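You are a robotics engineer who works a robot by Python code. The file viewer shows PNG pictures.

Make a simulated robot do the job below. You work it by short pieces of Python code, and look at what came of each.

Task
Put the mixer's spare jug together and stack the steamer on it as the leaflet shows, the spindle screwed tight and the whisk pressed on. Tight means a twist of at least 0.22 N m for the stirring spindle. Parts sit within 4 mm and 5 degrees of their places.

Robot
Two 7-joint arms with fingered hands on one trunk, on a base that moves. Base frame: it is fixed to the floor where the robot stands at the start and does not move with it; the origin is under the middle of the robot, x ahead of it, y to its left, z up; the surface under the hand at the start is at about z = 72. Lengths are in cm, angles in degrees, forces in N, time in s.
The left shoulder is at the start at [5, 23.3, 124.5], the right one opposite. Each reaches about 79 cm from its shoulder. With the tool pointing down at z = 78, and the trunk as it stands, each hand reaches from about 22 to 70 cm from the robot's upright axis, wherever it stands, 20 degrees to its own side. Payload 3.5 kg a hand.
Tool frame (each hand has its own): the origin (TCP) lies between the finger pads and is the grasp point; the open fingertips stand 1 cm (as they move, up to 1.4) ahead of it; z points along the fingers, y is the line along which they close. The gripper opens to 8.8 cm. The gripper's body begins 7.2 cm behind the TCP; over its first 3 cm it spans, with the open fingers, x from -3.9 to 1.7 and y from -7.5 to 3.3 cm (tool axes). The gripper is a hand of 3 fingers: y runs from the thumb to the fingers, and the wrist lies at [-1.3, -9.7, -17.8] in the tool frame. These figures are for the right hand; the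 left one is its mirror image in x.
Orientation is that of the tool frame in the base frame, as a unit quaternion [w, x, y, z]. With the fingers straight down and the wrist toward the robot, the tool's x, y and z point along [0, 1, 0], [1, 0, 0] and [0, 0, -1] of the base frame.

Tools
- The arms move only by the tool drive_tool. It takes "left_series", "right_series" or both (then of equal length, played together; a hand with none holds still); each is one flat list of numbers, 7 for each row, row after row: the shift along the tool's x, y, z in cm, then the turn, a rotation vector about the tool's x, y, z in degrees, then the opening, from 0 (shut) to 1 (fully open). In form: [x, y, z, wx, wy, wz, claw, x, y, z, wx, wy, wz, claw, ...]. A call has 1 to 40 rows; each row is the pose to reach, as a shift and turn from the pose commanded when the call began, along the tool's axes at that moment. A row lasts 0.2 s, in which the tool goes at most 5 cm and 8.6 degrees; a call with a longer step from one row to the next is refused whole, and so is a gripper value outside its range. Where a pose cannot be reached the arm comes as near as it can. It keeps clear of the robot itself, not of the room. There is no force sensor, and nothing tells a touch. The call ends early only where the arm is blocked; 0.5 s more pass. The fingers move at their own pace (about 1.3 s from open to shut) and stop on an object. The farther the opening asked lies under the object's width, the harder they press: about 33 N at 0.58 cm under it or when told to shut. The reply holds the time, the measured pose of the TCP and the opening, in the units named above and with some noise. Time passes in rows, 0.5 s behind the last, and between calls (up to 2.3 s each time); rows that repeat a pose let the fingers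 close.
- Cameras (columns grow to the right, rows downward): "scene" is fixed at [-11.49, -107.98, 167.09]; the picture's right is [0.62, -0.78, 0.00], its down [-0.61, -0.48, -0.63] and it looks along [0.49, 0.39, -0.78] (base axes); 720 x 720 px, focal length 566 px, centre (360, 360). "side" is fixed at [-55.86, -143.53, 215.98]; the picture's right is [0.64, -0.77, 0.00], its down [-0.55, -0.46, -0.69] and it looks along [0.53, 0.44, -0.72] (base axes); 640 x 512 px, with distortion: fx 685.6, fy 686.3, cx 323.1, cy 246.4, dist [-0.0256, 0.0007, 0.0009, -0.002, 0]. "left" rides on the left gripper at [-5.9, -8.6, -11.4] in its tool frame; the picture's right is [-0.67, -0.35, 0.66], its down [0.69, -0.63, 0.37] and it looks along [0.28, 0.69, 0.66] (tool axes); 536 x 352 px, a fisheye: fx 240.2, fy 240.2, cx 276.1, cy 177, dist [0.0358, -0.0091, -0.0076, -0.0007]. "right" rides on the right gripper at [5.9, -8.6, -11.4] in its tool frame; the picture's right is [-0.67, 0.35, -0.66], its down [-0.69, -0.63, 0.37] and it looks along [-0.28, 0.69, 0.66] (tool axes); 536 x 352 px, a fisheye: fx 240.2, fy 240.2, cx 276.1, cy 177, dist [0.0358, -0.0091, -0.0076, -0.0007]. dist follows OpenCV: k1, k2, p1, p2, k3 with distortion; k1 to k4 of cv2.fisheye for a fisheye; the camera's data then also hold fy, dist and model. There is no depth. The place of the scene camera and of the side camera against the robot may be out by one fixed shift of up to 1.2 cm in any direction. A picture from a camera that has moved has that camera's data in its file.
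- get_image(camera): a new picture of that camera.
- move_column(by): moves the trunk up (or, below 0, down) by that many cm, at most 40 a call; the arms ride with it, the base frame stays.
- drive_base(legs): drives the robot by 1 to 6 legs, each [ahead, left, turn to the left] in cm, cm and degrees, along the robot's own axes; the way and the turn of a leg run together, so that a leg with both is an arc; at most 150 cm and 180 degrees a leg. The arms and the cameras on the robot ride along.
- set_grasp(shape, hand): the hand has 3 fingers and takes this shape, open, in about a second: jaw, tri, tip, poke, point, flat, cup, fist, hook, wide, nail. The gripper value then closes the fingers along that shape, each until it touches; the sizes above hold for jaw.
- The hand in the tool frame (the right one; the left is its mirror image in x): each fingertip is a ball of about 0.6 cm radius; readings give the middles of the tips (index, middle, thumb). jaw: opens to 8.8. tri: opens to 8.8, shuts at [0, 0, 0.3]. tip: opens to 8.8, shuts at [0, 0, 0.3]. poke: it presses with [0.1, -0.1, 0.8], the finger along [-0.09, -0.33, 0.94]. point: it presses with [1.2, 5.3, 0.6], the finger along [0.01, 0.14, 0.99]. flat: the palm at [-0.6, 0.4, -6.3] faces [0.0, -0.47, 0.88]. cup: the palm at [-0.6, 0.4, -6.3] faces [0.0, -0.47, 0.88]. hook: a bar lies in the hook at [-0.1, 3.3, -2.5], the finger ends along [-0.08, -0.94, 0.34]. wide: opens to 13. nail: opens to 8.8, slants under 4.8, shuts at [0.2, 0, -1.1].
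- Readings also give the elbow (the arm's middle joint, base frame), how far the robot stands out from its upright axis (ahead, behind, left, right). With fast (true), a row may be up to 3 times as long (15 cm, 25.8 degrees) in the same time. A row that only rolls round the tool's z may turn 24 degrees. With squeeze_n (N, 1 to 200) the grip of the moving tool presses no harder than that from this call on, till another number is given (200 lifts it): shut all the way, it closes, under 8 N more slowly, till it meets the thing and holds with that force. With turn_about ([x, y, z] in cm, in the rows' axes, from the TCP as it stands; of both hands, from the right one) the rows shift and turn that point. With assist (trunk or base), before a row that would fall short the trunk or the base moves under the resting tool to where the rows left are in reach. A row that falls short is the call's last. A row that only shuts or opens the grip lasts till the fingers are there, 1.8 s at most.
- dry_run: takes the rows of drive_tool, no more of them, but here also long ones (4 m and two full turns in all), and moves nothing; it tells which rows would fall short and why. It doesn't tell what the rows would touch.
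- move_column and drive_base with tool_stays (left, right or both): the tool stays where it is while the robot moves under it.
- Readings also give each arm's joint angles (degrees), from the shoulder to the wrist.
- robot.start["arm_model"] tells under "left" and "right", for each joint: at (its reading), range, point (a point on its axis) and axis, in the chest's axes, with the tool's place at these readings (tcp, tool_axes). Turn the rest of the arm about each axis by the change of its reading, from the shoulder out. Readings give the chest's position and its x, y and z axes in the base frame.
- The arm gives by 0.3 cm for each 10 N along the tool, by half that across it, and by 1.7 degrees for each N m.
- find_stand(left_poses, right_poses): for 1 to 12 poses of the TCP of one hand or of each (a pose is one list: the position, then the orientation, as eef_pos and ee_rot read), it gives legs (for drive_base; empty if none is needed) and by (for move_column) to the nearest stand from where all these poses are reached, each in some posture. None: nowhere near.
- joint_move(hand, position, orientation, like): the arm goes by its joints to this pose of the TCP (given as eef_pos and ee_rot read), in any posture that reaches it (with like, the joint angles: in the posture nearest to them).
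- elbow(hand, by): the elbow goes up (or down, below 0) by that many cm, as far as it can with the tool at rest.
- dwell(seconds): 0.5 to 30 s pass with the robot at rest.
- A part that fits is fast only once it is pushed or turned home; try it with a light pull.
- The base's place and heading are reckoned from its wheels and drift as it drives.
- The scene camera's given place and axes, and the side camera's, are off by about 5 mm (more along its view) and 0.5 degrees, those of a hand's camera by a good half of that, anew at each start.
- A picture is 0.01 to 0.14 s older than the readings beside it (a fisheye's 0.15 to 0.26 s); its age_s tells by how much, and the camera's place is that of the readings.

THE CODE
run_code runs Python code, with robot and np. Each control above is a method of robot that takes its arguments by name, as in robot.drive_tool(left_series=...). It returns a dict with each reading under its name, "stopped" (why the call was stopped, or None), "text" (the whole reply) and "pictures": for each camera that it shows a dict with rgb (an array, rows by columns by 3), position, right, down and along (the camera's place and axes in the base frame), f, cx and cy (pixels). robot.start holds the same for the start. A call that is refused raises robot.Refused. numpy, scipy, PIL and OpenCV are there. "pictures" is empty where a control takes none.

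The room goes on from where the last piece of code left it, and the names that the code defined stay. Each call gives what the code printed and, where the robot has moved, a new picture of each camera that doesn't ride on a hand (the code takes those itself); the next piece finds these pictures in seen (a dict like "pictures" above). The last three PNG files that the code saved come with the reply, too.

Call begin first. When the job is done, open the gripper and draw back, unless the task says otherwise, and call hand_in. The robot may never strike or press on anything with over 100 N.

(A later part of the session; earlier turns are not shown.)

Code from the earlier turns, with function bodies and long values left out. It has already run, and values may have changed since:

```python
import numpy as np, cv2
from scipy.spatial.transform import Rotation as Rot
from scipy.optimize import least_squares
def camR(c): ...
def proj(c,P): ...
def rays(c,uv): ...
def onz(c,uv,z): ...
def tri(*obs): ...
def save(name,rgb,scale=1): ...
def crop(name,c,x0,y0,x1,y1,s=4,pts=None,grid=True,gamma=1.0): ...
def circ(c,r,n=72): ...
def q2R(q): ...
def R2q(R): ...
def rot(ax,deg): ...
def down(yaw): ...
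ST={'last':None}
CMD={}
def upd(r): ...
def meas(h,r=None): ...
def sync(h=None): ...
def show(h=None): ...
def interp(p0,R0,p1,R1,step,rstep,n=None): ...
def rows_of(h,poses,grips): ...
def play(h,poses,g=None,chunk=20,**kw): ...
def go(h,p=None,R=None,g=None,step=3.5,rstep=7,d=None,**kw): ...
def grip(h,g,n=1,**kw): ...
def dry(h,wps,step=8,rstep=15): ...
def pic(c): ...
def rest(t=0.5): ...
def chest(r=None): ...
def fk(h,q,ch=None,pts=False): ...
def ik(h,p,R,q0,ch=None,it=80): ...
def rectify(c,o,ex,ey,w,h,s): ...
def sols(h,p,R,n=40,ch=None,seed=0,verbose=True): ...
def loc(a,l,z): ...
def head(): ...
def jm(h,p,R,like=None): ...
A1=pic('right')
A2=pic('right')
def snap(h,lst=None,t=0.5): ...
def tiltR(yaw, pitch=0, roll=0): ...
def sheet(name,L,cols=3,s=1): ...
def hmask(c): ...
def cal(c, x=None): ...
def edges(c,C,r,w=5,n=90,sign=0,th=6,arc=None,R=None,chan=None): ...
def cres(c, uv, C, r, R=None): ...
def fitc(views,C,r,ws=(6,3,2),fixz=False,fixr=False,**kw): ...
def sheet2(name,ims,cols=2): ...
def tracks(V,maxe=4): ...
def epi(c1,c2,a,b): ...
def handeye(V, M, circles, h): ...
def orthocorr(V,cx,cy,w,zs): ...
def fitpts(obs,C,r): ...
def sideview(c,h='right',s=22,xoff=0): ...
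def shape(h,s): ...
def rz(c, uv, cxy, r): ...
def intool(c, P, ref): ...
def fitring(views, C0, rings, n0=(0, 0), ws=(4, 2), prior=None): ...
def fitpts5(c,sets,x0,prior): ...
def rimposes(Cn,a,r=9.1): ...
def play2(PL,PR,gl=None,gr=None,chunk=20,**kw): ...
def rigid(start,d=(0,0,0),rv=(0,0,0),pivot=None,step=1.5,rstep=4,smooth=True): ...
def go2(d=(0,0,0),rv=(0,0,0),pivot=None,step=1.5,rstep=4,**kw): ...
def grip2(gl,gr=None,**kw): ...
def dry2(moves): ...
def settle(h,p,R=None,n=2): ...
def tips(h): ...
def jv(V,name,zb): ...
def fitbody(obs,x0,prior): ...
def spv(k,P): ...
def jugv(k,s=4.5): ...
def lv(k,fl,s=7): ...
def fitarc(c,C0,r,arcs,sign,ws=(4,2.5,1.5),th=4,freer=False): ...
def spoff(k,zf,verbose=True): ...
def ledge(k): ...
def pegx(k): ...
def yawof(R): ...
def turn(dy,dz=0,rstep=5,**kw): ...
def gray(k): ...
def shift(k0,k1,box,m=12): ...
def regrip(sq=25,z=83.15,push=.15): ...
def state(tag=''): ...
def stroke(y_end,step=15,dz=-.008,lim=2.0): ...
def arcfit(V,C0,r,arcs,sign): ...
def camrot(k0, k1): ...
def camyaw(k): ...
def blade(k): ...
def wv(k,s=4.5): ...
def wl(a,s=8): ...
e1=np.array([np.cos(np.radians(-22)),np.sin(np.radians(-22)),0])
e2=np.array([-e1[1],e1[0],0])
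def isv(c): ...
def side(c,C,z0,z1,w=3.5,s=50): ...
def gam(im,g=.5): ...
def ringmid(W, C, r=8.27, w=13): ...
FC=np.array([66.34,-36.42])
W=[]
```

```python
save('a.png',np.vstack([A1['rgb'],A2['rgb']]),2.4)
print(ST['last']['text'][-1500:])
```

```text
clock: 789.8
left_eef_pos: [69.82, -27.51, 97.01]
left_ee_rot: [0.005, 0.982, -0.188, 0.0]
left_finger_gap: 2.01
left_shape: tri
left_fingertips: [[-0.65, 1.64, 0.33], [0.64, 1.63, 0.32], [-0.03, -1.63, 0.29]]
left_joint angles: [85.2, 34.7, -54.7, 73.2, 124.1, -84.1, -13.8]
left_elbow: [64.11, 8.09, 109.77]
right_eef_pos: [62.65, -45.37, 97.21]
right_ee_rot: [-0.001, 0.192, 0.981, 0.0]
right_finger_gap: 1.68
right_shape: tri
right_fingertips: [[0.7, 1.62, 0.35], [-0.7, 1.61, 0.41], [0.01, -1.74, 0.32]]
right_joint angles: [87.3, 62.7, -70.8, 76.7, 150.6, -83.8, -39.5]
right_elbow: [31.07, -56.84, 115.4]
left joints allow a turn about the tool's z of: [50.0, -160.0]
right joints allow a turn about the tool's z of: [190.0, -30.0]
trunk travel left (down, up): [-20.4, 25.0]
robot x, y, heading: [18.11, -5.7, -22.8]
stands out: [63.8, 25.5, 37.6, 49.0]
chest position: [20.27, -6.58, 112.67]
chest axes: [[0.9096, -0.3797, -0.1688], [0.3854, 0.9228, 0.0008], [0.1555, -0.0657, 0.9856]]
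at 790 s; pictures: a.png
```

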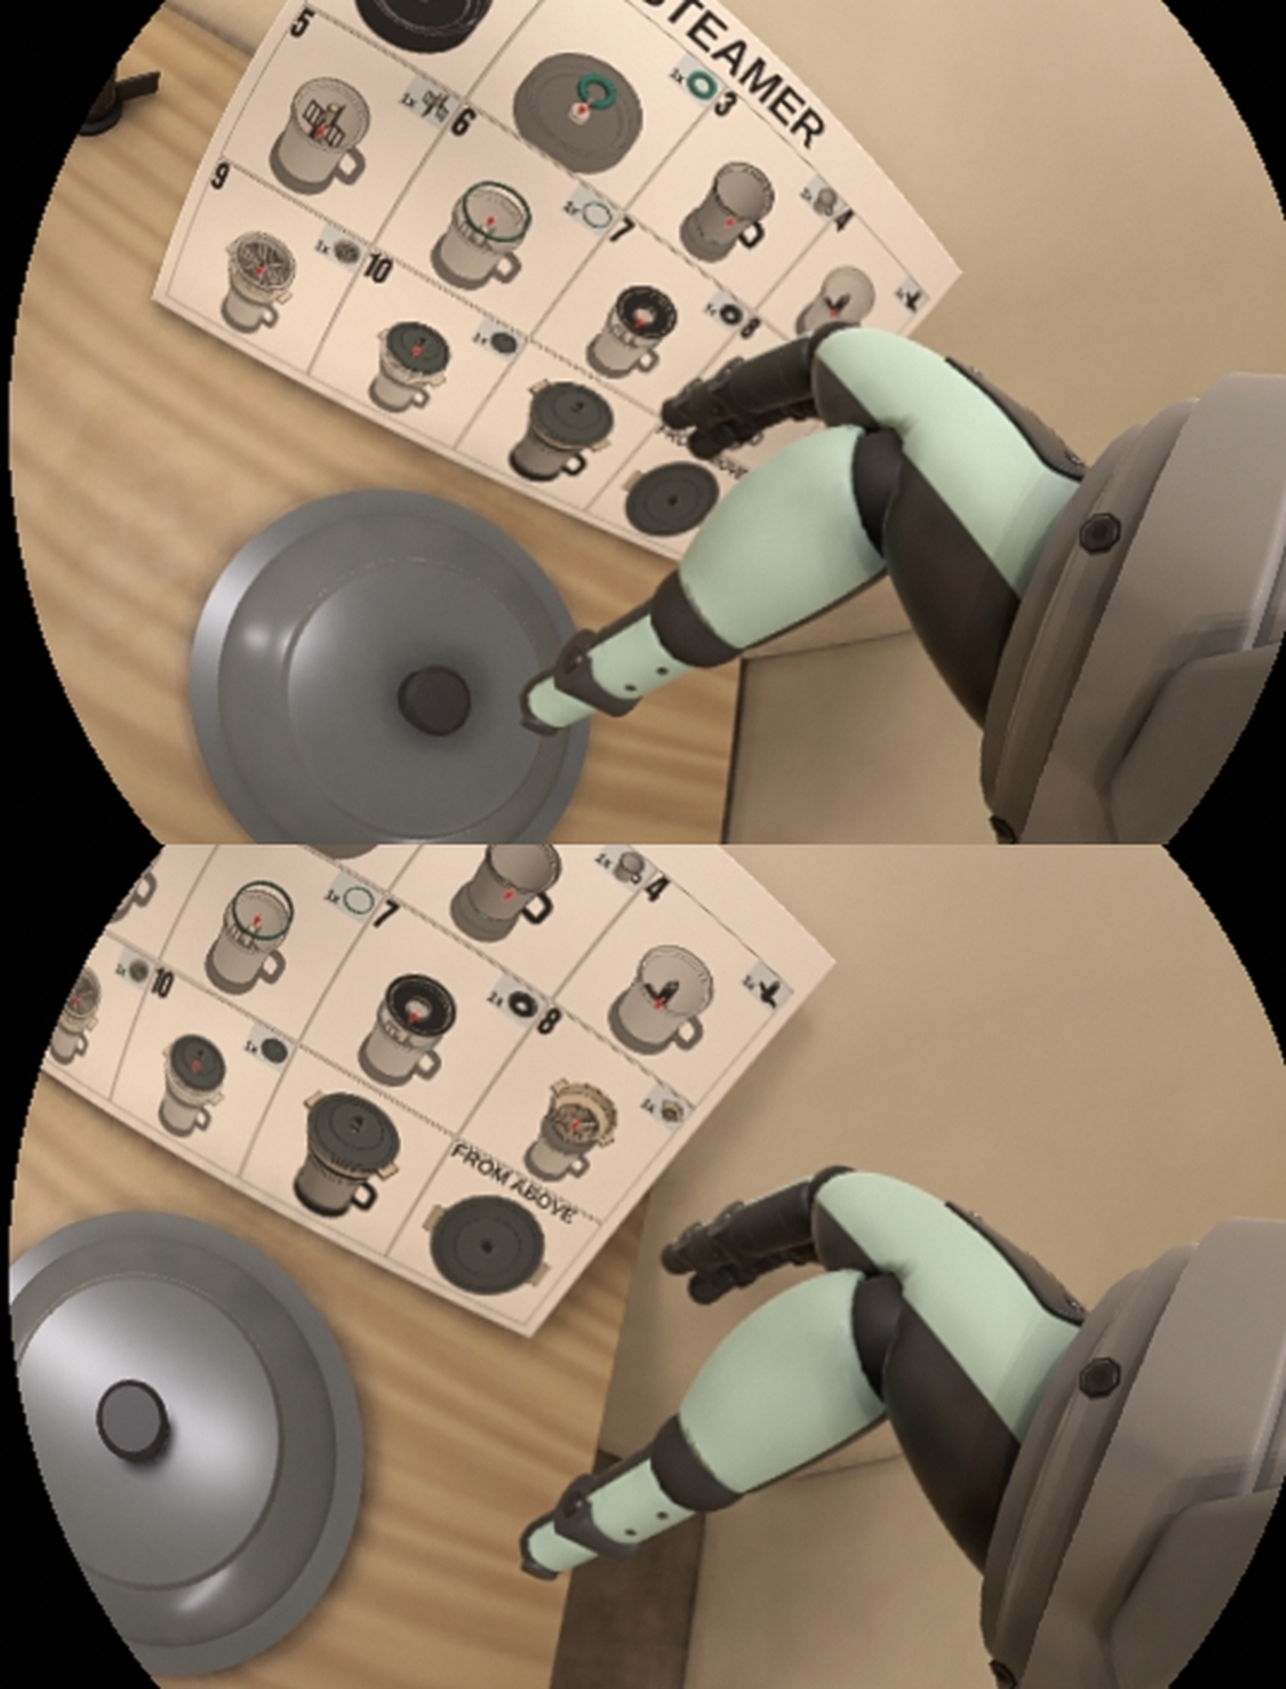

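```python
go2(d=(0,0,4),step=2); go2(d=-6*e1,step=2.5); VB=[]; snap('left',VB); snap('right',VB)
go2(d=-8*e1,step=2.5); snap('left',VB); snap('right',VB); show()
r=upd(robot.drive_base(legs=[[0,-35,0]])); sync(); print(r['robot x, y, heading'],r['stopped'],r['stands out'])
```

```text
left p [ 56.74 -22.15 100.84] err [ 0.05 -0.15 -0.09] rerr [-0.11  0.02  0.03] gap 2.01 q [86.0, 48.6, -56.7, 111.8, 118.8, -76.2, 12.3] elb [65.01, 14.88, 113.0]
right p [ 49.67 -40.18 101.05] err [-0.33 -0.05 -0.13] rerr [-0.13 -0.09 -0.17] gap 1.68 q [85.4, 85.5, -66.9, 115.3, 147.6, -72.5, -27.9] elb [20.45, -59.74, 119.25]
[4.52, -37.74, -22.7] None [49.7, 25.6, 42.8, 56.6]
at 798 s; pictures: scene, side
```

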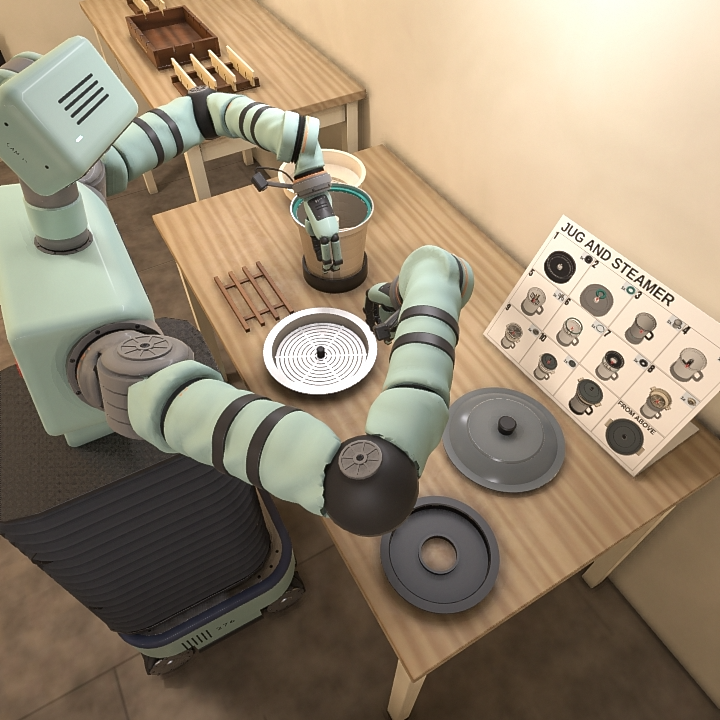

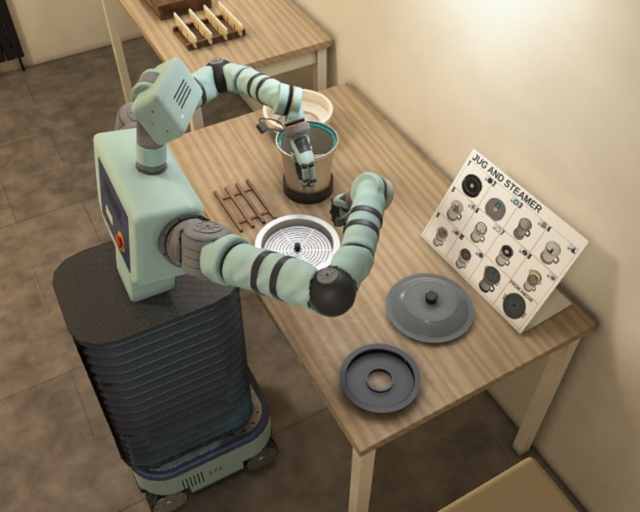

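```python
r=upd(robot.drive_base(legs=[[0,-35,0]])); sync(); print(r['robot x, y, heading'],r['stopped'],r['stands out'])
JL=np.array([22.67,-95.5,74.2])
(pl,Rl),(pr,Rr)=rimposes(JL,68,9.1)
print(pl,pr); show()
VJ=[]; snap('left',VJ); snap('right',VJ)
CMD['left']=(CMD['left'][0],CMD['left'][1])
go('left',pl+[0,0,12],Rl,g=.45); go('right',pr+[0,0,12],Rr,g=.45); snap('left',VJ); snap('right',VJ); show()
xl=fitc(VJ,JL,9.85,sign=1,ws=(8,4,2))
save('a.png',np.vstack([np.hstack([np.array(crop(None,cal(c),0,0,536,352,1.5,pts=[circ(xl[:3],xl[3])],grid=False)) for c in VJ[i:i+2]]) for i in (0,2)]))
```

```text
[-9.26, -69.85, -22.4] None [49.7, 25.7, 43.3, 56.1]
[ 26.08 -87.06  74.2 ] [  19.26 -103.94   74.2 ]
left p [ 30.03 -86.18 100.85] err [0. 0. 0.] rerr [0. 0. 0.] gap 2.01 q [85.9, 48.8, -56.6, 111.9, 118.8, -76.2, 12.2] elb [38.01, -49.47, 112.89]
right p [  22.98 -104.21  100.96] err [0. 0. 0.] rerr [0. 0. 0.] gap 1.68 q [85.5, 85.4, -66.9, 115.3, 147.5, -72.5, -27.7] elb [-6.67, -124.16, 119.16]
left p [ 25.87 -87.23  86.1 ] err [-0.21 -0.17 -0.1 ] rerr [ 0.2  -0.16  0.21] gap 3.91 q [70.6, 40.6, -65.7, 114.2, 93.0, -66.7, 12.4] elb [36.19, -50.25, 103.25]
right p [  19.2  -104.02   86.19] err [-0.06 -0.08 -0.01] rerr [0.13 0.09 0.1 ] gap 3.6 q [67.0, 83.8, -73.2, 120.9, 127.1, -51.8, -40.1] elb [-8.01, -124.81, 113.92]
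circle [ 22.92 -95.13  74.13   9.8 ] n [90, 47, 53, 33] med 0.2
at 805 s; pictures: scene, side, a.png
```

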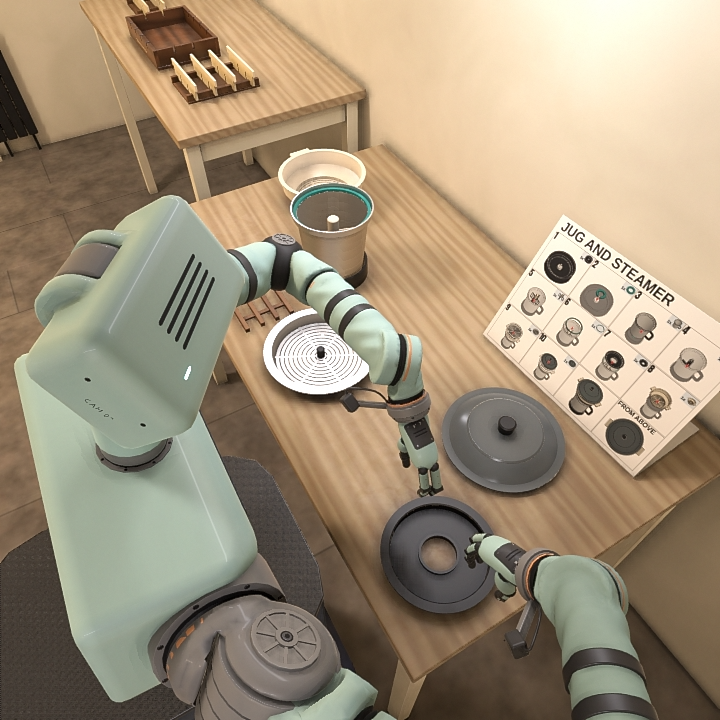

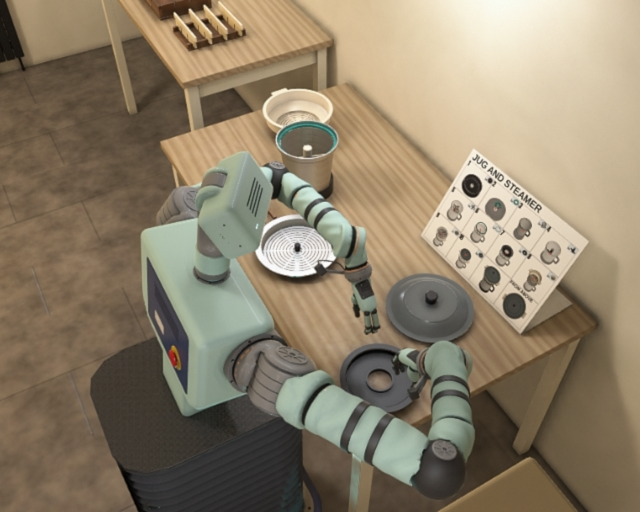

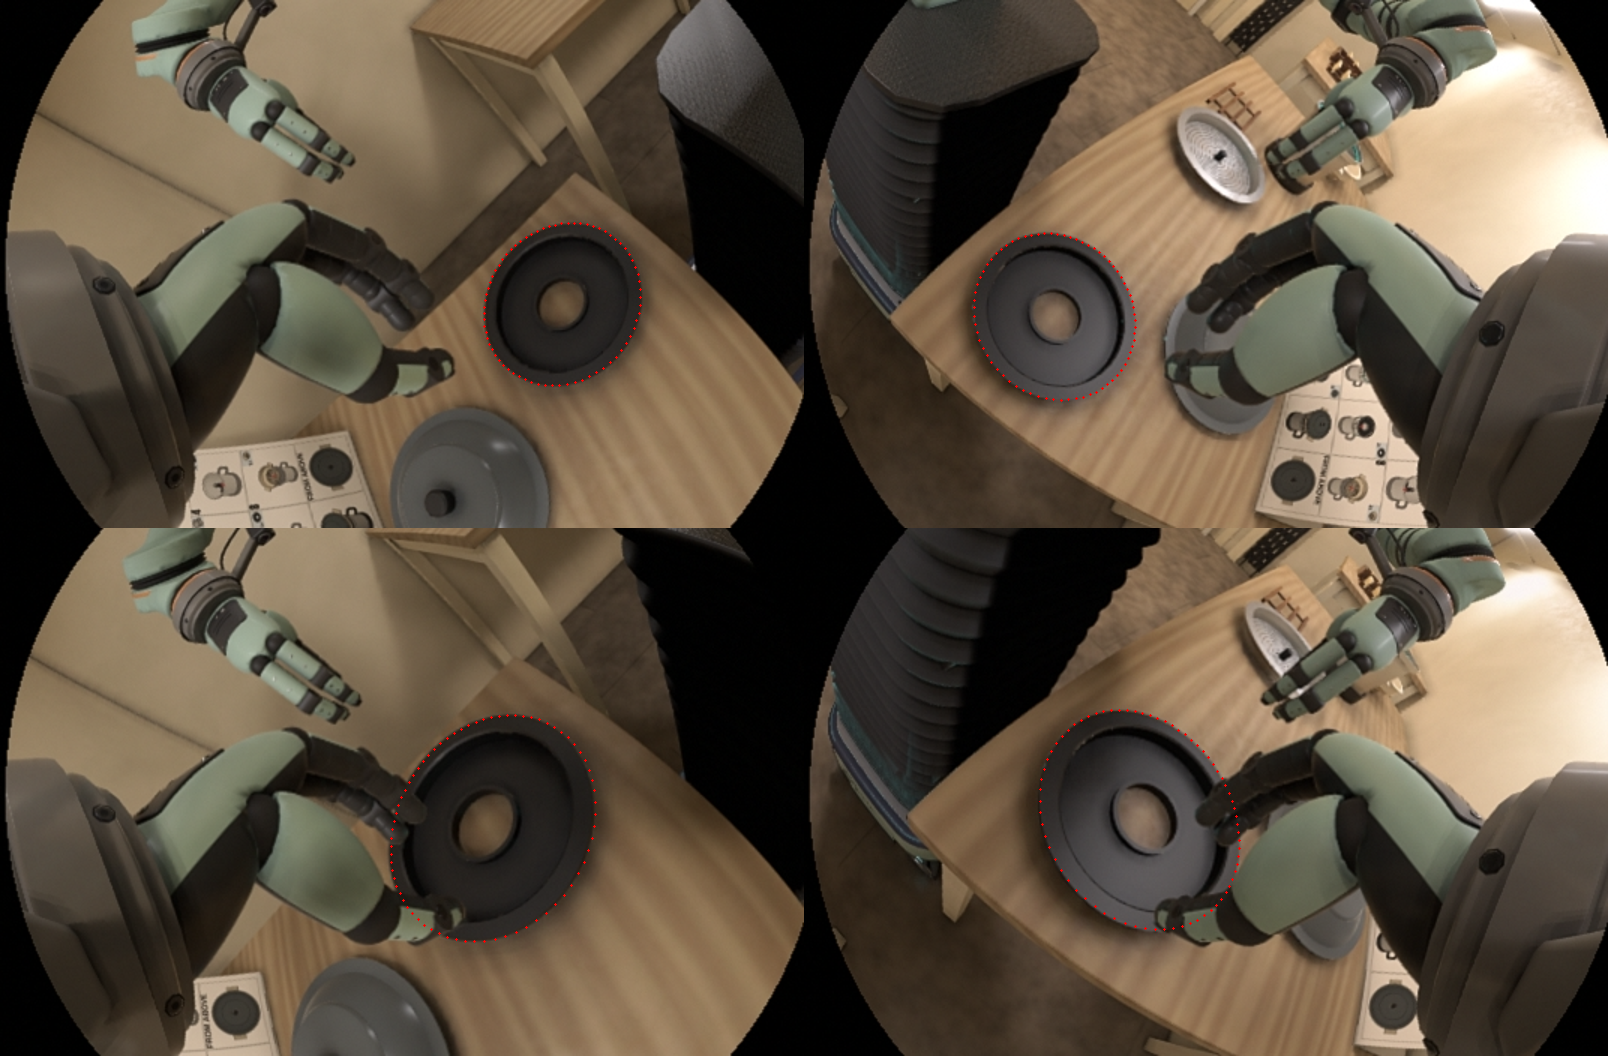

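```python
JL=np.array([22.92,-95.13,74.2])
(pl,Rl),(pr,Rr)=rimposes(JL,68,9.08)
go('left',pl+[0,0,3],Rl); go('right',pr+[0,0,3],Rr); settle('left',pl+[0,0,3],Rl); settle('right',pr+[0,0,3],Rr)
snap('left',VJ); snap('right',VJ); show()
xl=fitc(VJ,JL,9.85,sign=1,ws=(4,2))
save('a.png',np.hstack([np.array(crop(None,cal(VJ[-2]),180,40,420,320,3.2,pts=[circ(xl[:3],xl[3]),circ(xl[:3],8.3)],grid=False,gamma=.55)),np.array(crop(None,cal(VJ[-1]),130,40,370,320,3.2,pts=[circ(xl[:3],xl[3]),circ(xl[:3],8.3)],grid=False,gamma=.55))]))
```

```text
left p [ 26.34 -86.83  77.15] err [-0.08 -0.25  0.04] rerr [ 0.25  0.07 -0.06] gap 3.91 q [60.6, 37.0, -69.1, 105.6, 85.0, -59.3, 0.3] elb [34.02, -49.59, 97.92]
right p [  19.49 -103.55   77.2 ] err [ 0.07 -0.1  -0.06] rerr [0.27 0.18 0.2 ] gap 3.6 q [57.9, 74.6, -75.7, 113.0, 117.0, -44.7, -45.6] elb [-6.31, -124.51, 108.1]
circle [ 22.92 -95.14  74.17   9.79] n [90, 47, 54, 33, 36, 27] med 0.25
at 812 s; pictures: scene, side, a.png
```

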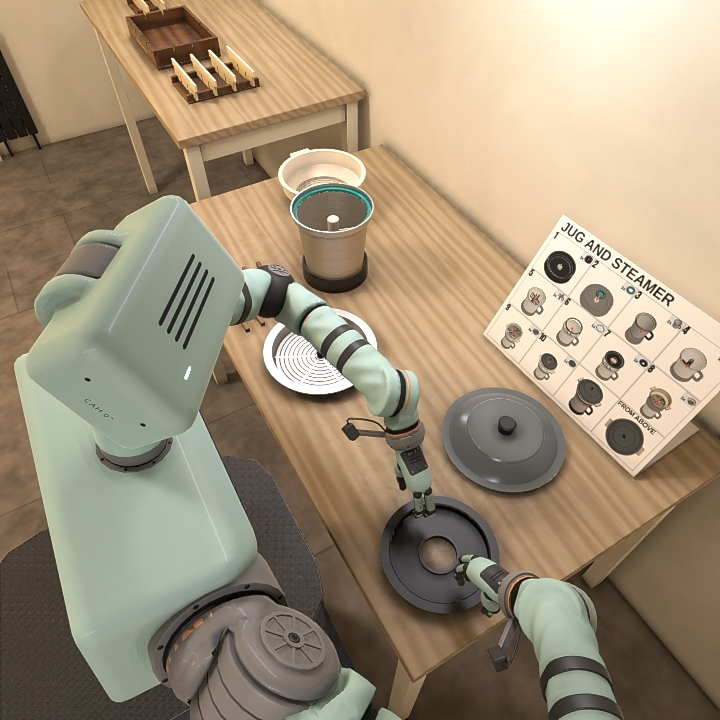

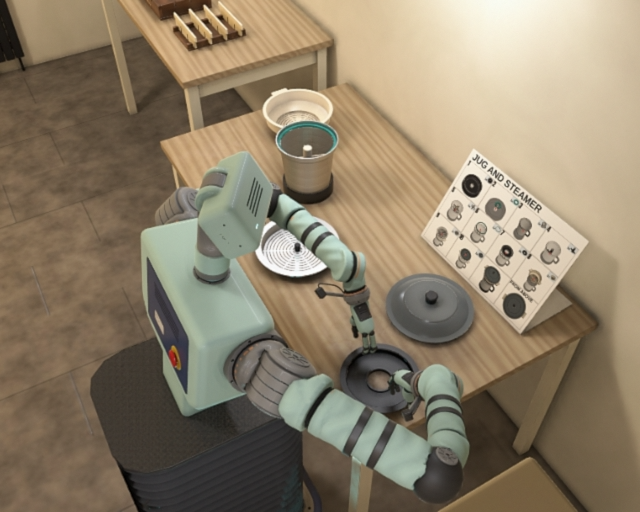

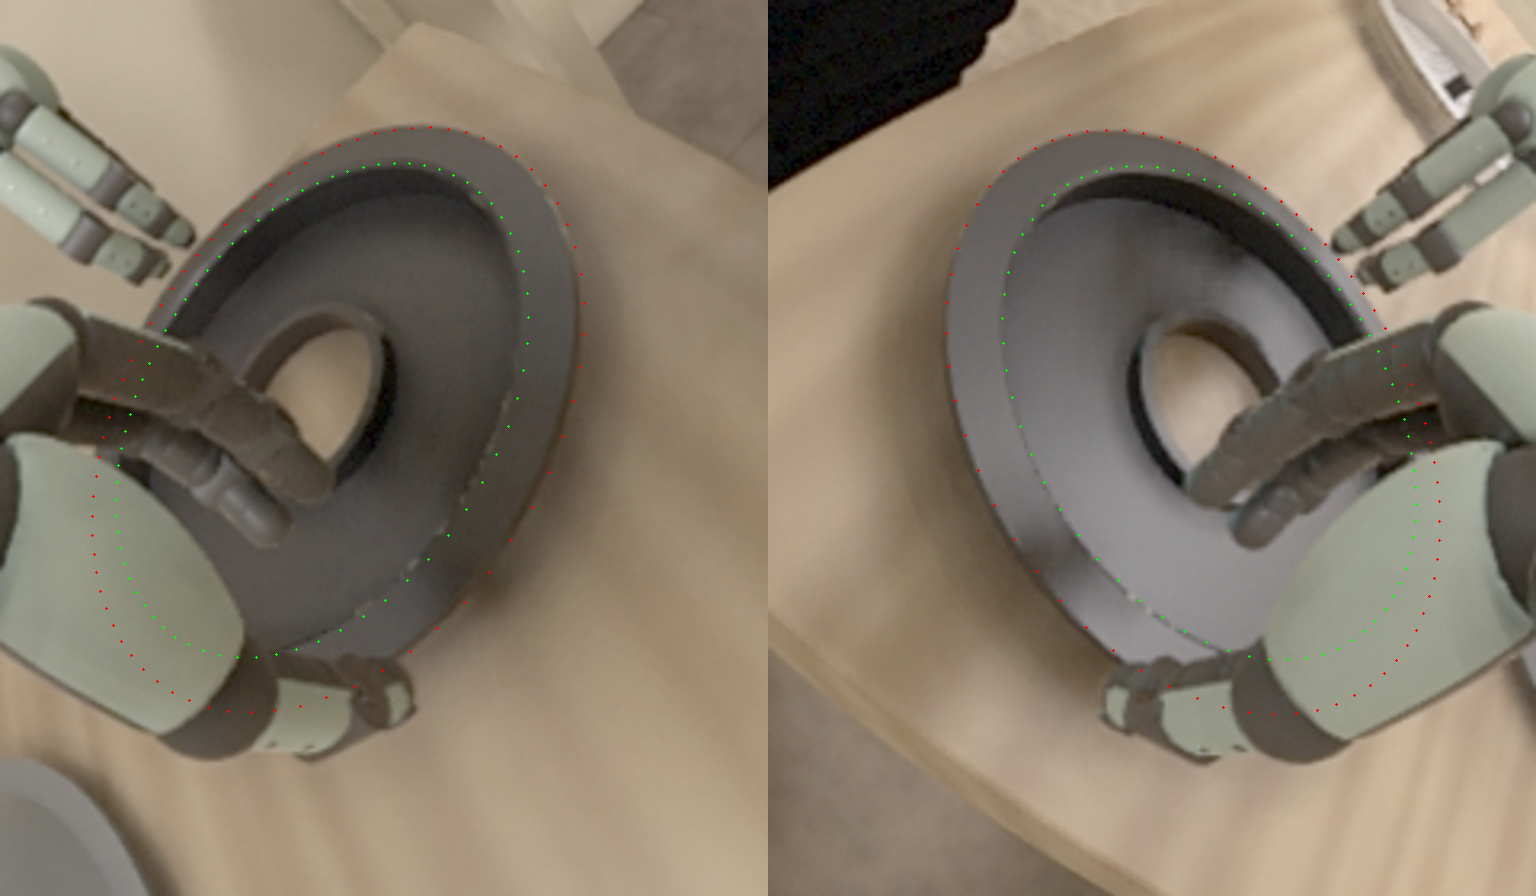

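```python
go2(d=(0,0,-3.15),step=.8); rest(); show()
grip2(0,squeeze_n=18); rest(); show()
for h in ['left','right']: t=tips(h); print(h,np.hypot(*(t[:,:2]-JL[:2]).T),t[:,2])
go2(d=(0,0,3),step=.6); W=[]; snap('left',W); snap('right',W); show()
for h in ['left','right']: t=tips(h); print(h,np.hypot(*(t[:,:2]-JL[:2]).T),t[:,2])
def fitt(W,C,r,sign,ws=(5,3,2),pri=0.3,**kw):
    x=np.r_[C,0,0].astype(float); VV=[cal(c) for c in W]; RR=lambda y:Rot.from_rotvec(np.radians([y[3],y[4],0])).as_matrix()
    for w in ws:
        E=[edges(c,x[:3],r,w,sign=sign,R=RR(x),**kw) for c in VV]
        fn=lambda y:np.concatenate([cres(c,e,y[:3],r,RR(y)) for c,e in zip(VV,E) if len(e)]+[y[3:]*pri])
        s_=least_squares(fn,x,loss='soft_l1' if w>3 else 'cauchy',f_scale=.5); x=s_.x
    print('tilted circle',x.round(2),[len(e) for e in E],np.median(np.abs(s_.fun)).round(2)); return x
def tcirc(x,r): return x[:3]+circ((0,0,0),r)@Rot.from_rotvec(np.radians([x[3],x[4],0])).as_matrix().T
xl=fitt(W,JL+[0,0,3],9.8,1)
save('a.png',np.hstack([np.array(crop(None,cal(W[0]),180,20,420,300,3.2,pts=[tcirc(xl,9.8)],grid=False,gamma=.55)),np.array(crop(None,cal(W[1]),130,20,370,300,3.2,pts=[tcirc(xl,9.8)],grid=False,gamma=.55))]))
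```

```text
left p [ 26.37 -86.79  74.01] err [-0.05 -0.21  0.05] rerr [ 0.25  0.07 -0.06] gap 3.91 q [57.8, 35.0, -70.2, 101.5, 82.8, -56.6, -3.8] elb [32.89, -49.81, 96.22]
right p [  19.38 -103.53   74.32] err [-0.04 -0.08  0.21] rerr [0.27 0.18 0.2 ] gap 3.6 q [54.9, 71.4, -76.1, 109.2, 115.3, -43.0, -48.6] elb [-5.6, -123.88, 106.27]
left p [ 26.42 -86.82  74.03] err [-0.   -0.24  0.07] rerr [ 0.02  0.11 -0.06] gap 1.05 q [57.7, 35.1, -70.1, 101.5, 83.0, -56.4, -4.1] elb [32.93, -49.45, 96.48]
right p [  19.4  -103.48   74.3 ] err [-0.02 -0.03  0.19] rerr [0.36 0.05 0.2 ] gap 0.79 q [54.8, 71.3, -76.0, 109.1, 115.3, -42.9, -48.6] elb [-5.6, -123.88, 106.27]
left [ 7.8   7.99 10.02] [73.78 73.75 73.76]
right [ 8.02  7.86 10.14] [73.85 73.97 74.07]
left p [ 26.33 -86.97  77.01] err [-0.09 -0.39  0.05] rerr [ 0.02  0.11 -0.06] gap 1.03 q [59.7, 36.4, -68.4, 105.2, 84.7, -59.8, -0.1] elb [33.71, -49.89, 97.64]
right p [  19.38 -103.6    77.17] err [-0.04 -0.15  0.06] rerr [0.27 0.18 0.09] gap 0.83 q [57.9, 74.5, -76.2, 112.8, 117.1, -44.2, -46.1] elb [-5.94, -124.28, 108.07]
left [7.77 7.82 9.84] [76.73 76.73 76.74]
right [ 8.13  8.08 10.26] [76.72 76.91 76.94]
tilted circle [ 23.03 -95.1   77.25   0.31  -0.72] [43, 26] 0.2
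at 819 s; pictures: scene, side, a.png
```

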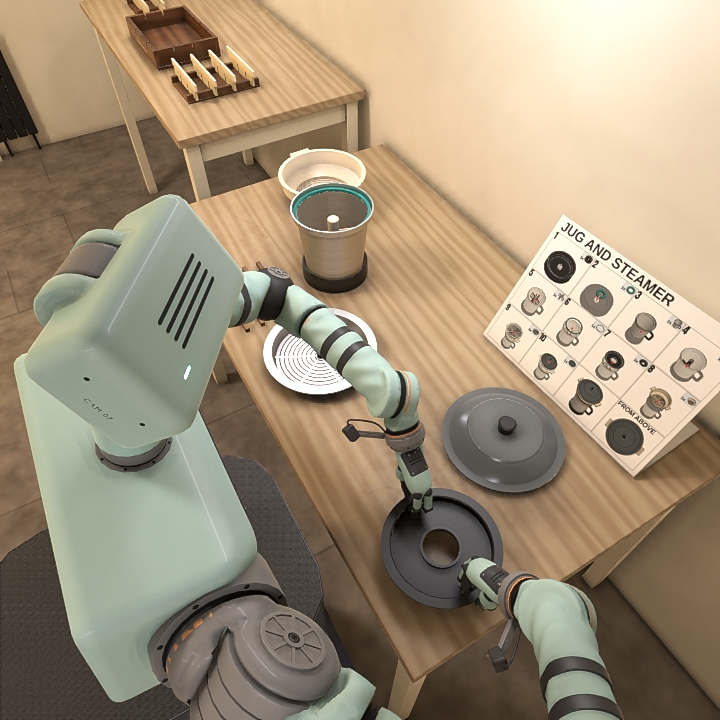

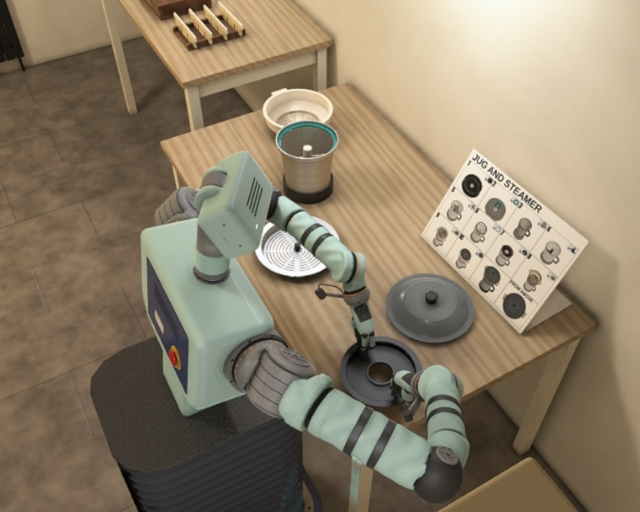

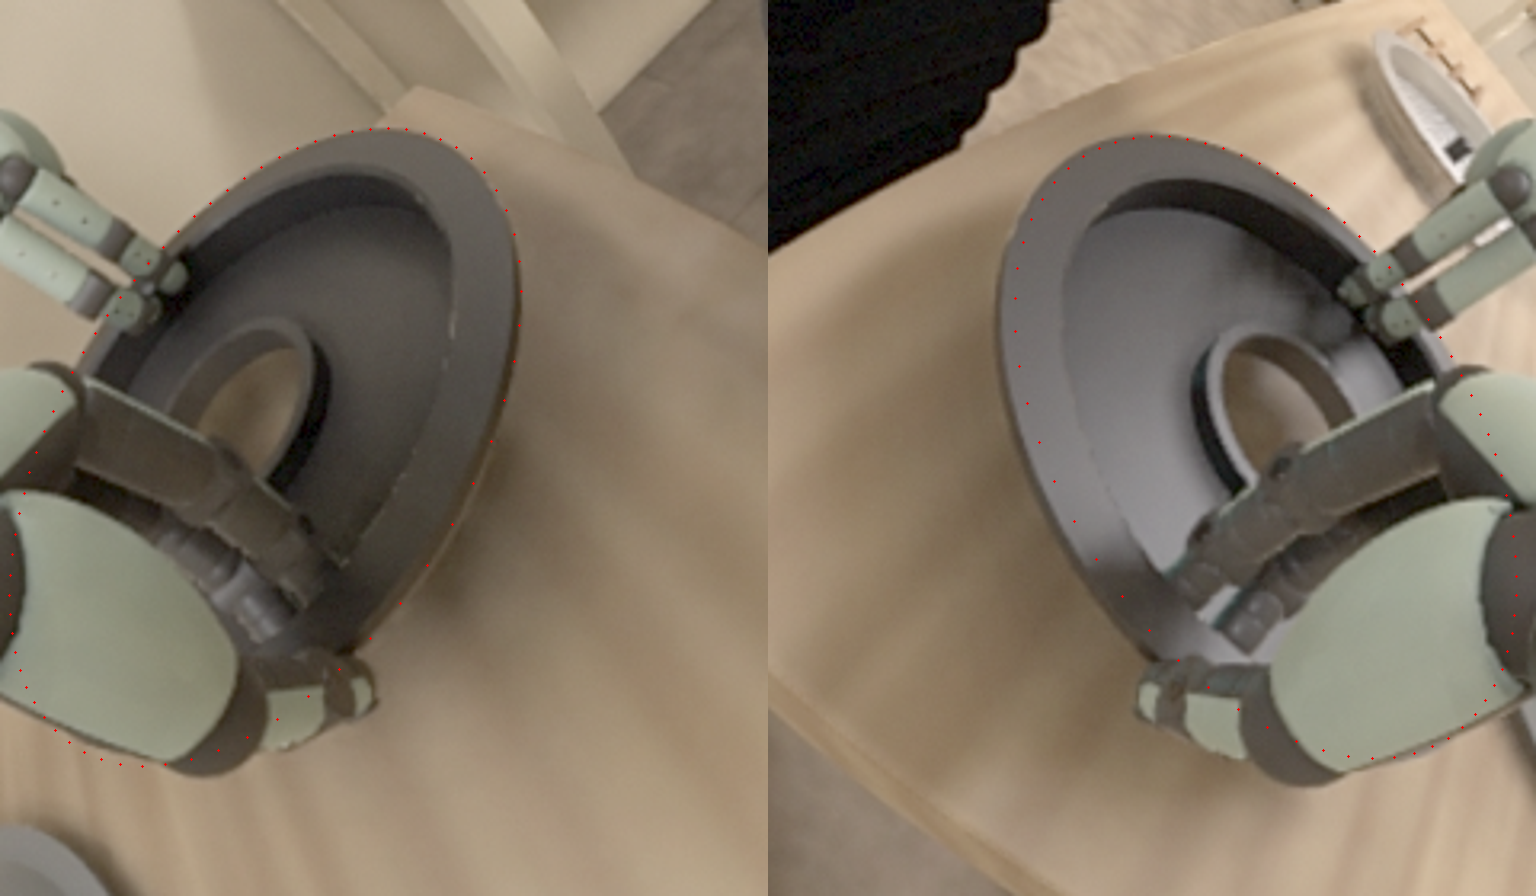

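```python
RB=(1,0,-1)
xl=fitt(W,JL+[0,0,3],9.8,1,ws=(8,4,2),chan=RB,th=2)
dry2([((0,0,21),(0,0,0))])
go2(d=(0,0,21),step=2); W=[]; snap('left',W); snap('right',W); show()
xl=fitt(W,JL+[0,0,24],9.8,1,ws=(8,4,2),chan=RB,th=2)
save('a.png',np.hstack([np.array(crop(None,cal(W[0]),180,20,420,300,3.2,pts=[tcirc(xl,9.8)],grid=False,gamma=.55)),np.array(crop(None,cal(W[1]),130,20,370,300,3.2,pts=[tcirc(xl,9.8)],grid=False,gamma=.55))]))
```

```text
tilted circle [ 22.74 -95.32  77.19   1.12  -1.36] [42, 47] 0.41
5 every row is in reach
left fingertips at the last pose, as now bent (base frame): [[25.2, -87.6, 97.6], [26.5, -88.1, 97.6], [26.7, -85.9, 97.7]]
right fingertips at the last pose, as now bent (base frame): [[19.1, -102.3, 97.8], [20.4, -102.8, 97.9], [18.9, -104.6, 98.0]]
left p [ 26.31 -86.97  98.07] err [-0.11 -0.39  0.11] rerr [ 0.02  0.11 -0.06] gap 0.96 q [84.1, 46.0, -59.2, 116.9, 111.6, -73.2, 17.3] elb [37.65, -50.76, 111.43]
right p [  19.45 -103.47   98.41] err [ 0.03 -0.02  0.3 ] rerr [0.36 0.05 0.09] gap 0.83 q [78.8, 90.5, -65.1, 124.1, 143.2, -66.1, -29.5] elb [-9.23, -124.38, 118.76]
tilted circle [ 22.85 -95.36  98.56   0.82  -1.35] [47, 45] 0.36
at 822 s; pictures: scene, side, a.png
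```

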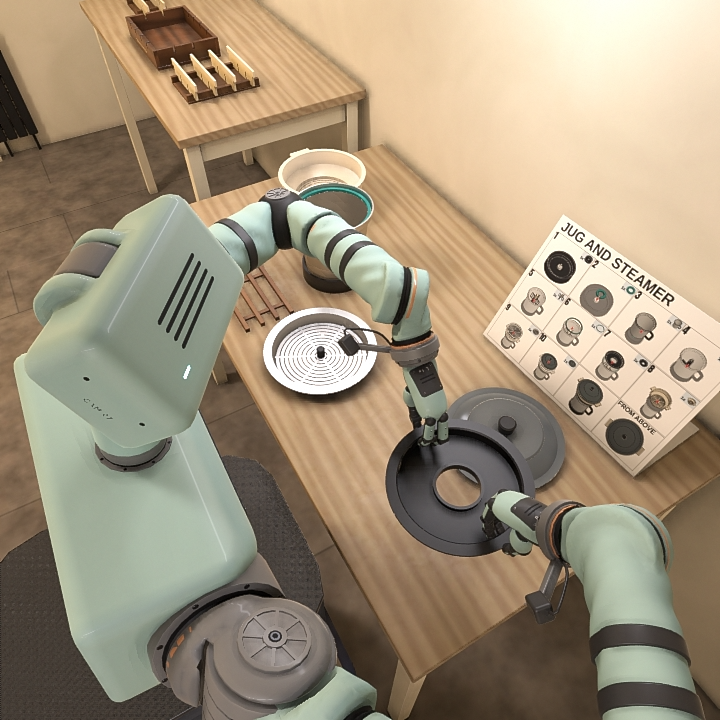

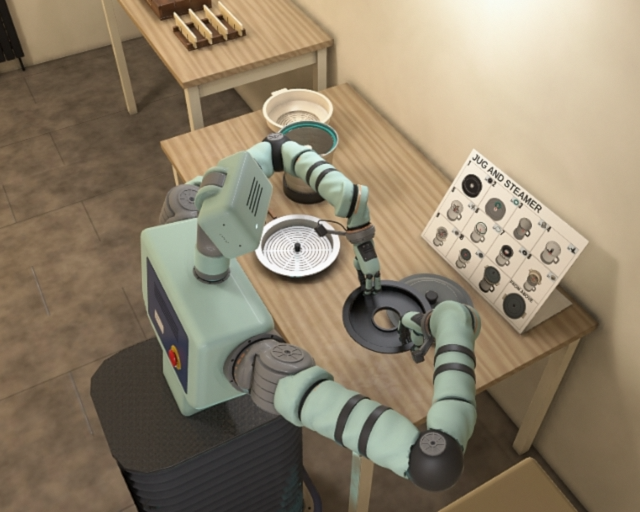

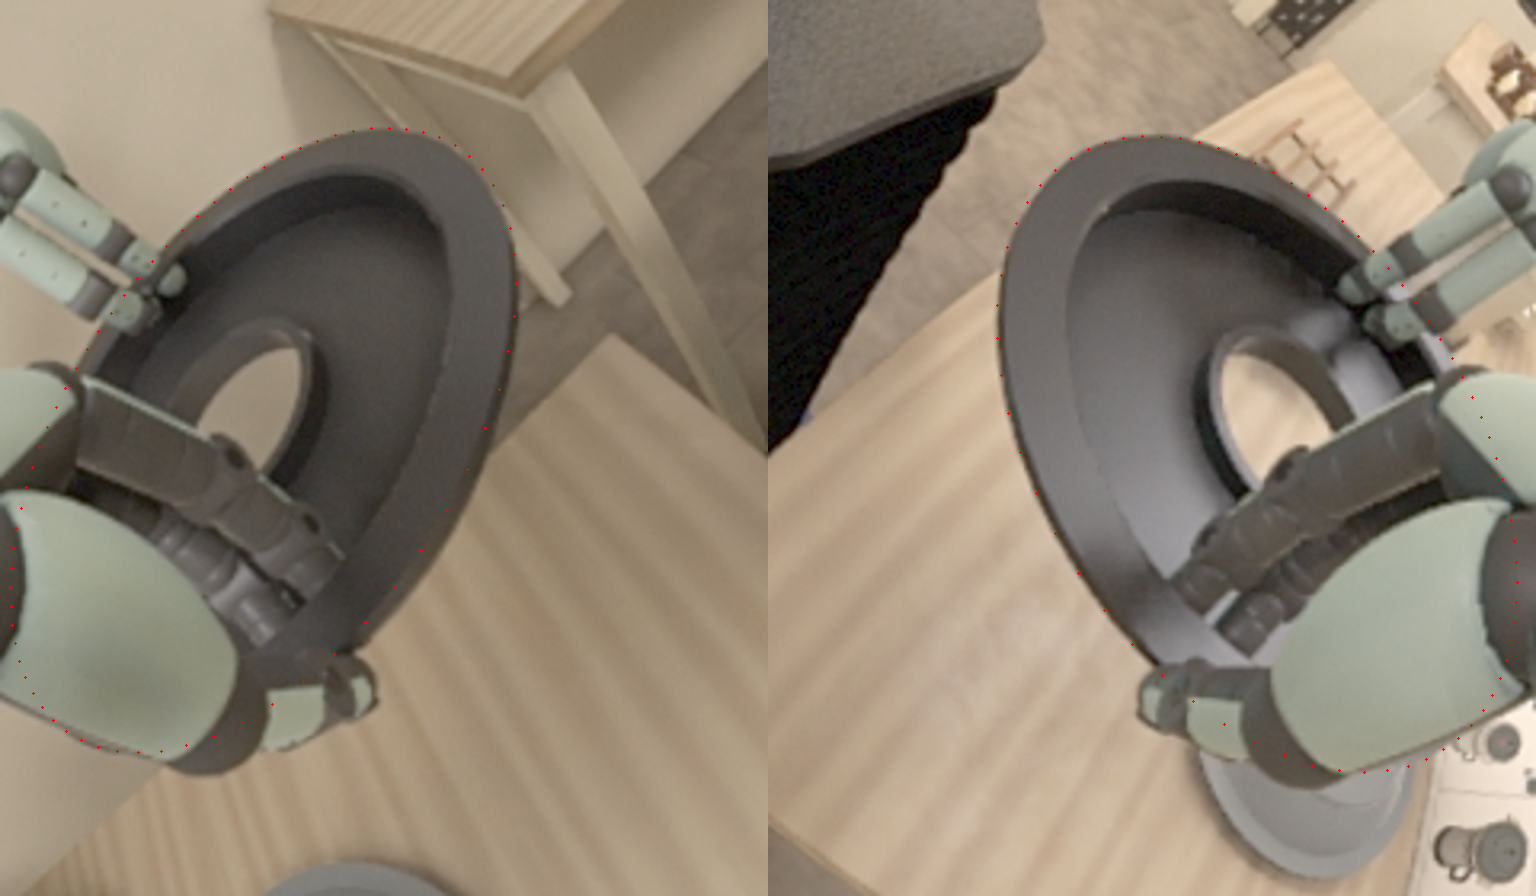

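```python
def keep():
    # commanded poses in the robot's own frame
    x,y,hd=ST['last']['robot x, y, heading']; Q=rot('z',hd); return {h:(Q.T@(CMD[h][0]-[x,y,0]),Q.T@CMD[h][1]) for h in CMD}
def drive(legs):
    k=keep(); r=upd(robot.drive_base(legs=legs)); x,y,hd=r['robot x, y, heading']; Q=rot('z',hd)
    for h in k: CMD[h]=(Q@k[h][0]+[x,y,0],Q@k[h][1])
    print(r['robot x, y, heading'],r['stopped']); show()
drive([[-0.3,70,0]])
W=[]; snap('left',W); snap('right',W)
mid=(CMD['left'][0]+CMD['right'][0])/2
xl=fitt(W,mid+[0,0,.4],9.8,1,ws=(8,4,2),th=3)
save('a.png',np.vstack([np.array(crop(None,cal(c),0,0,536,352,1.6,pts=[tcirc(xl,9.8),circ((*FC,91.35),9.25)],grid=False,gamma=.7)) for c in W]))
dry2([((FC[0]-mid[0],FC[1]-mid[1],0),(0,0,0)),((0,0,-6),(0,0,0))])
```

```text
[17.98, -6.53, -23.5] None
left p [ 52.57 -24.42  98.15] err [-0.76 -0.44  0.19] rerr [0.27 0.17 0.09] gap 0.97 q [84.0, 46.0, -59.2, 116.9, 111.6, -73.2, 17.3] elb [64.44, 11.93, 111.16]
right p [ 45.39 -40.8   98.4 ] err [-0.61 -0.1   0.29] rerr [0.47 0.02 0.13] gap 0.83 q [78.8, 90.5, -65.1, 124.1, 143.2, -66.1, -29.4] elb [15.96, -61.19, 118.72]
tilted circle [ 49.13 -32.88  98.22  -0.28   0.82] [46, 43] 0.36
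6 every row is in reach
left fingertips at the last pose, as now bent (base frame): [[68.3, -29.1, 91.8], [69.6, -29.6, 91.8], [69.8, -27.4, 91.8]]
right fingertips at the last pose, as now bent (base frame): [[61.9, -43.5, 91.9], [63.3, -44.0, 92.0], [61.7, -45.7, 92.1]]
at 827 s; pictures: scene, side, a.png
```

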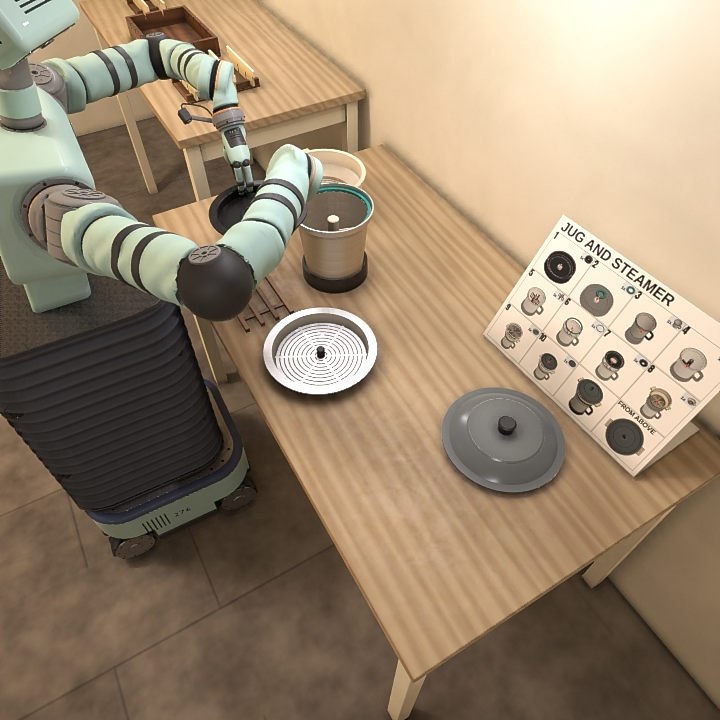

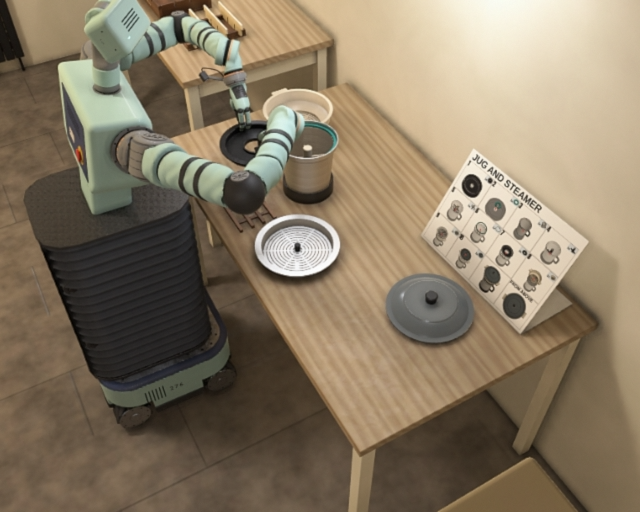

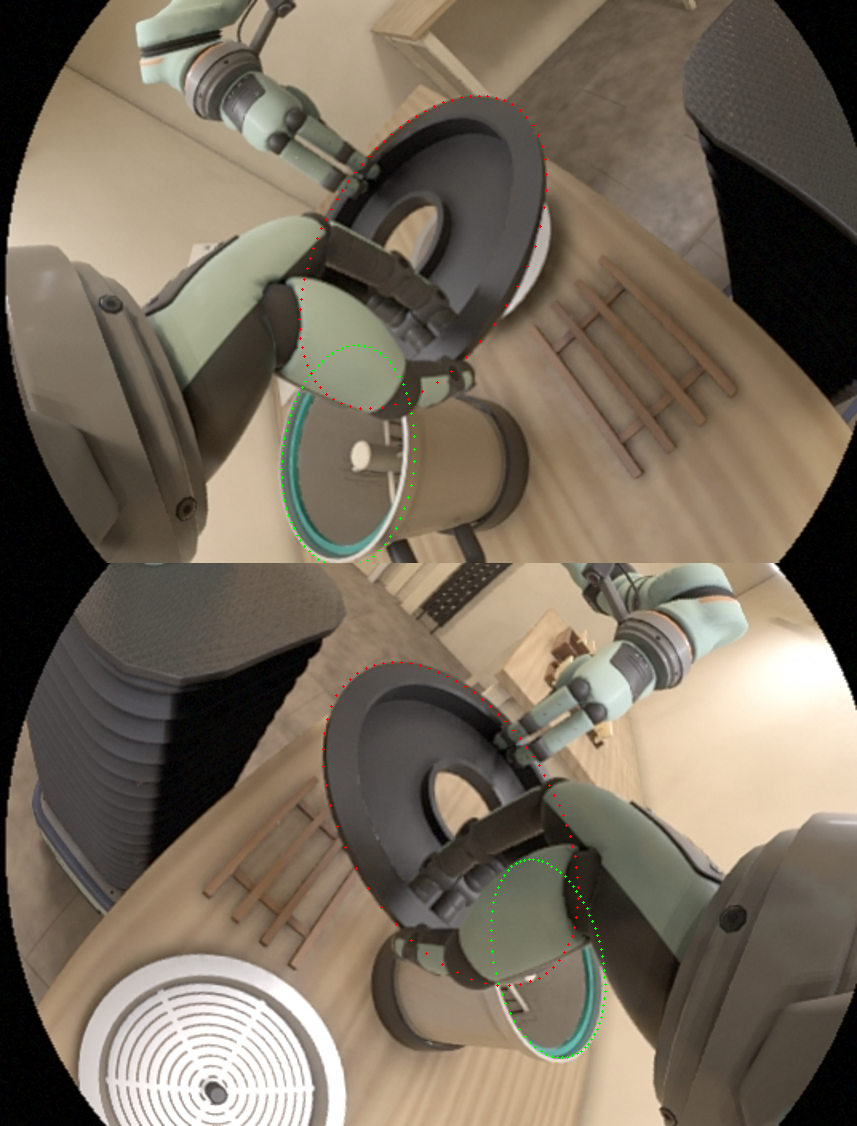

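```python
for h in CMD: CMD[h]=(CMD[h][0]+[-0.65,-0.06,0],CMD[h][1])
VJ=list(W)
mid=(CMD['left'][0]+CMD['right'][0])/2
d=np.r_[FC-mid[:2],0]
go2(d=d*.55,step=2); snap('left',VJ); snap('right',VJ)
go2(d=d*.45,step=2); W=[]; snap('left',W); snap('right',W); VJ+=W; show()
xj=fitc(VJ,(*FC,91.35),9.25,sign=-1,fixr=True,ws=(6,3,2))
mid=(CMD['left'][0]+CMD['right'][0])/2
xl=fitt(W,mid+[0,0,.4],9.8,1,ws=(8,4,2),th=3)
save('a.png',np.vstack([np.hstack([np.array(crop(None,cal(c),100,0,460,352,2.2,pts=[tcirc(xl,9.8),circ(xj[:3],9.25)],grid=False,gamma=.7)) for c in VJ[i:i+2]]) for i in (2,4)]))
```

```text
left p [ 69.97 -28.18  97.97] err [-0.03 -0.12  0.01] rerr [ 0.04  0.22 -0.02] gap 0.96 q [86.6, 36.7, -54.9, 72.7, 128.1, -86.0, -15.2] elb [64.54, 7.16, 110.76]
right p [ 62.74 -44.87  98.32] err [ 0.06 -0.09  0.21] rerr [ 0.23 -0.05  0.13] gap 0.71 q [88.2, 60.8, -68.3, 78.1, 148.3, -84.0, -34.7] elb [31.0, -57.51, 115.36]
circle [ 66.46 -36.88  91.47   9.25] n [26, 21, 26, 23, 12, 7] med 0.5
tilted circle [ 66.31 -36.77  97.98  -0.12   2.4 ] [45, 44] 0.3
at 833 s; pictures: scene, side, a.png
```

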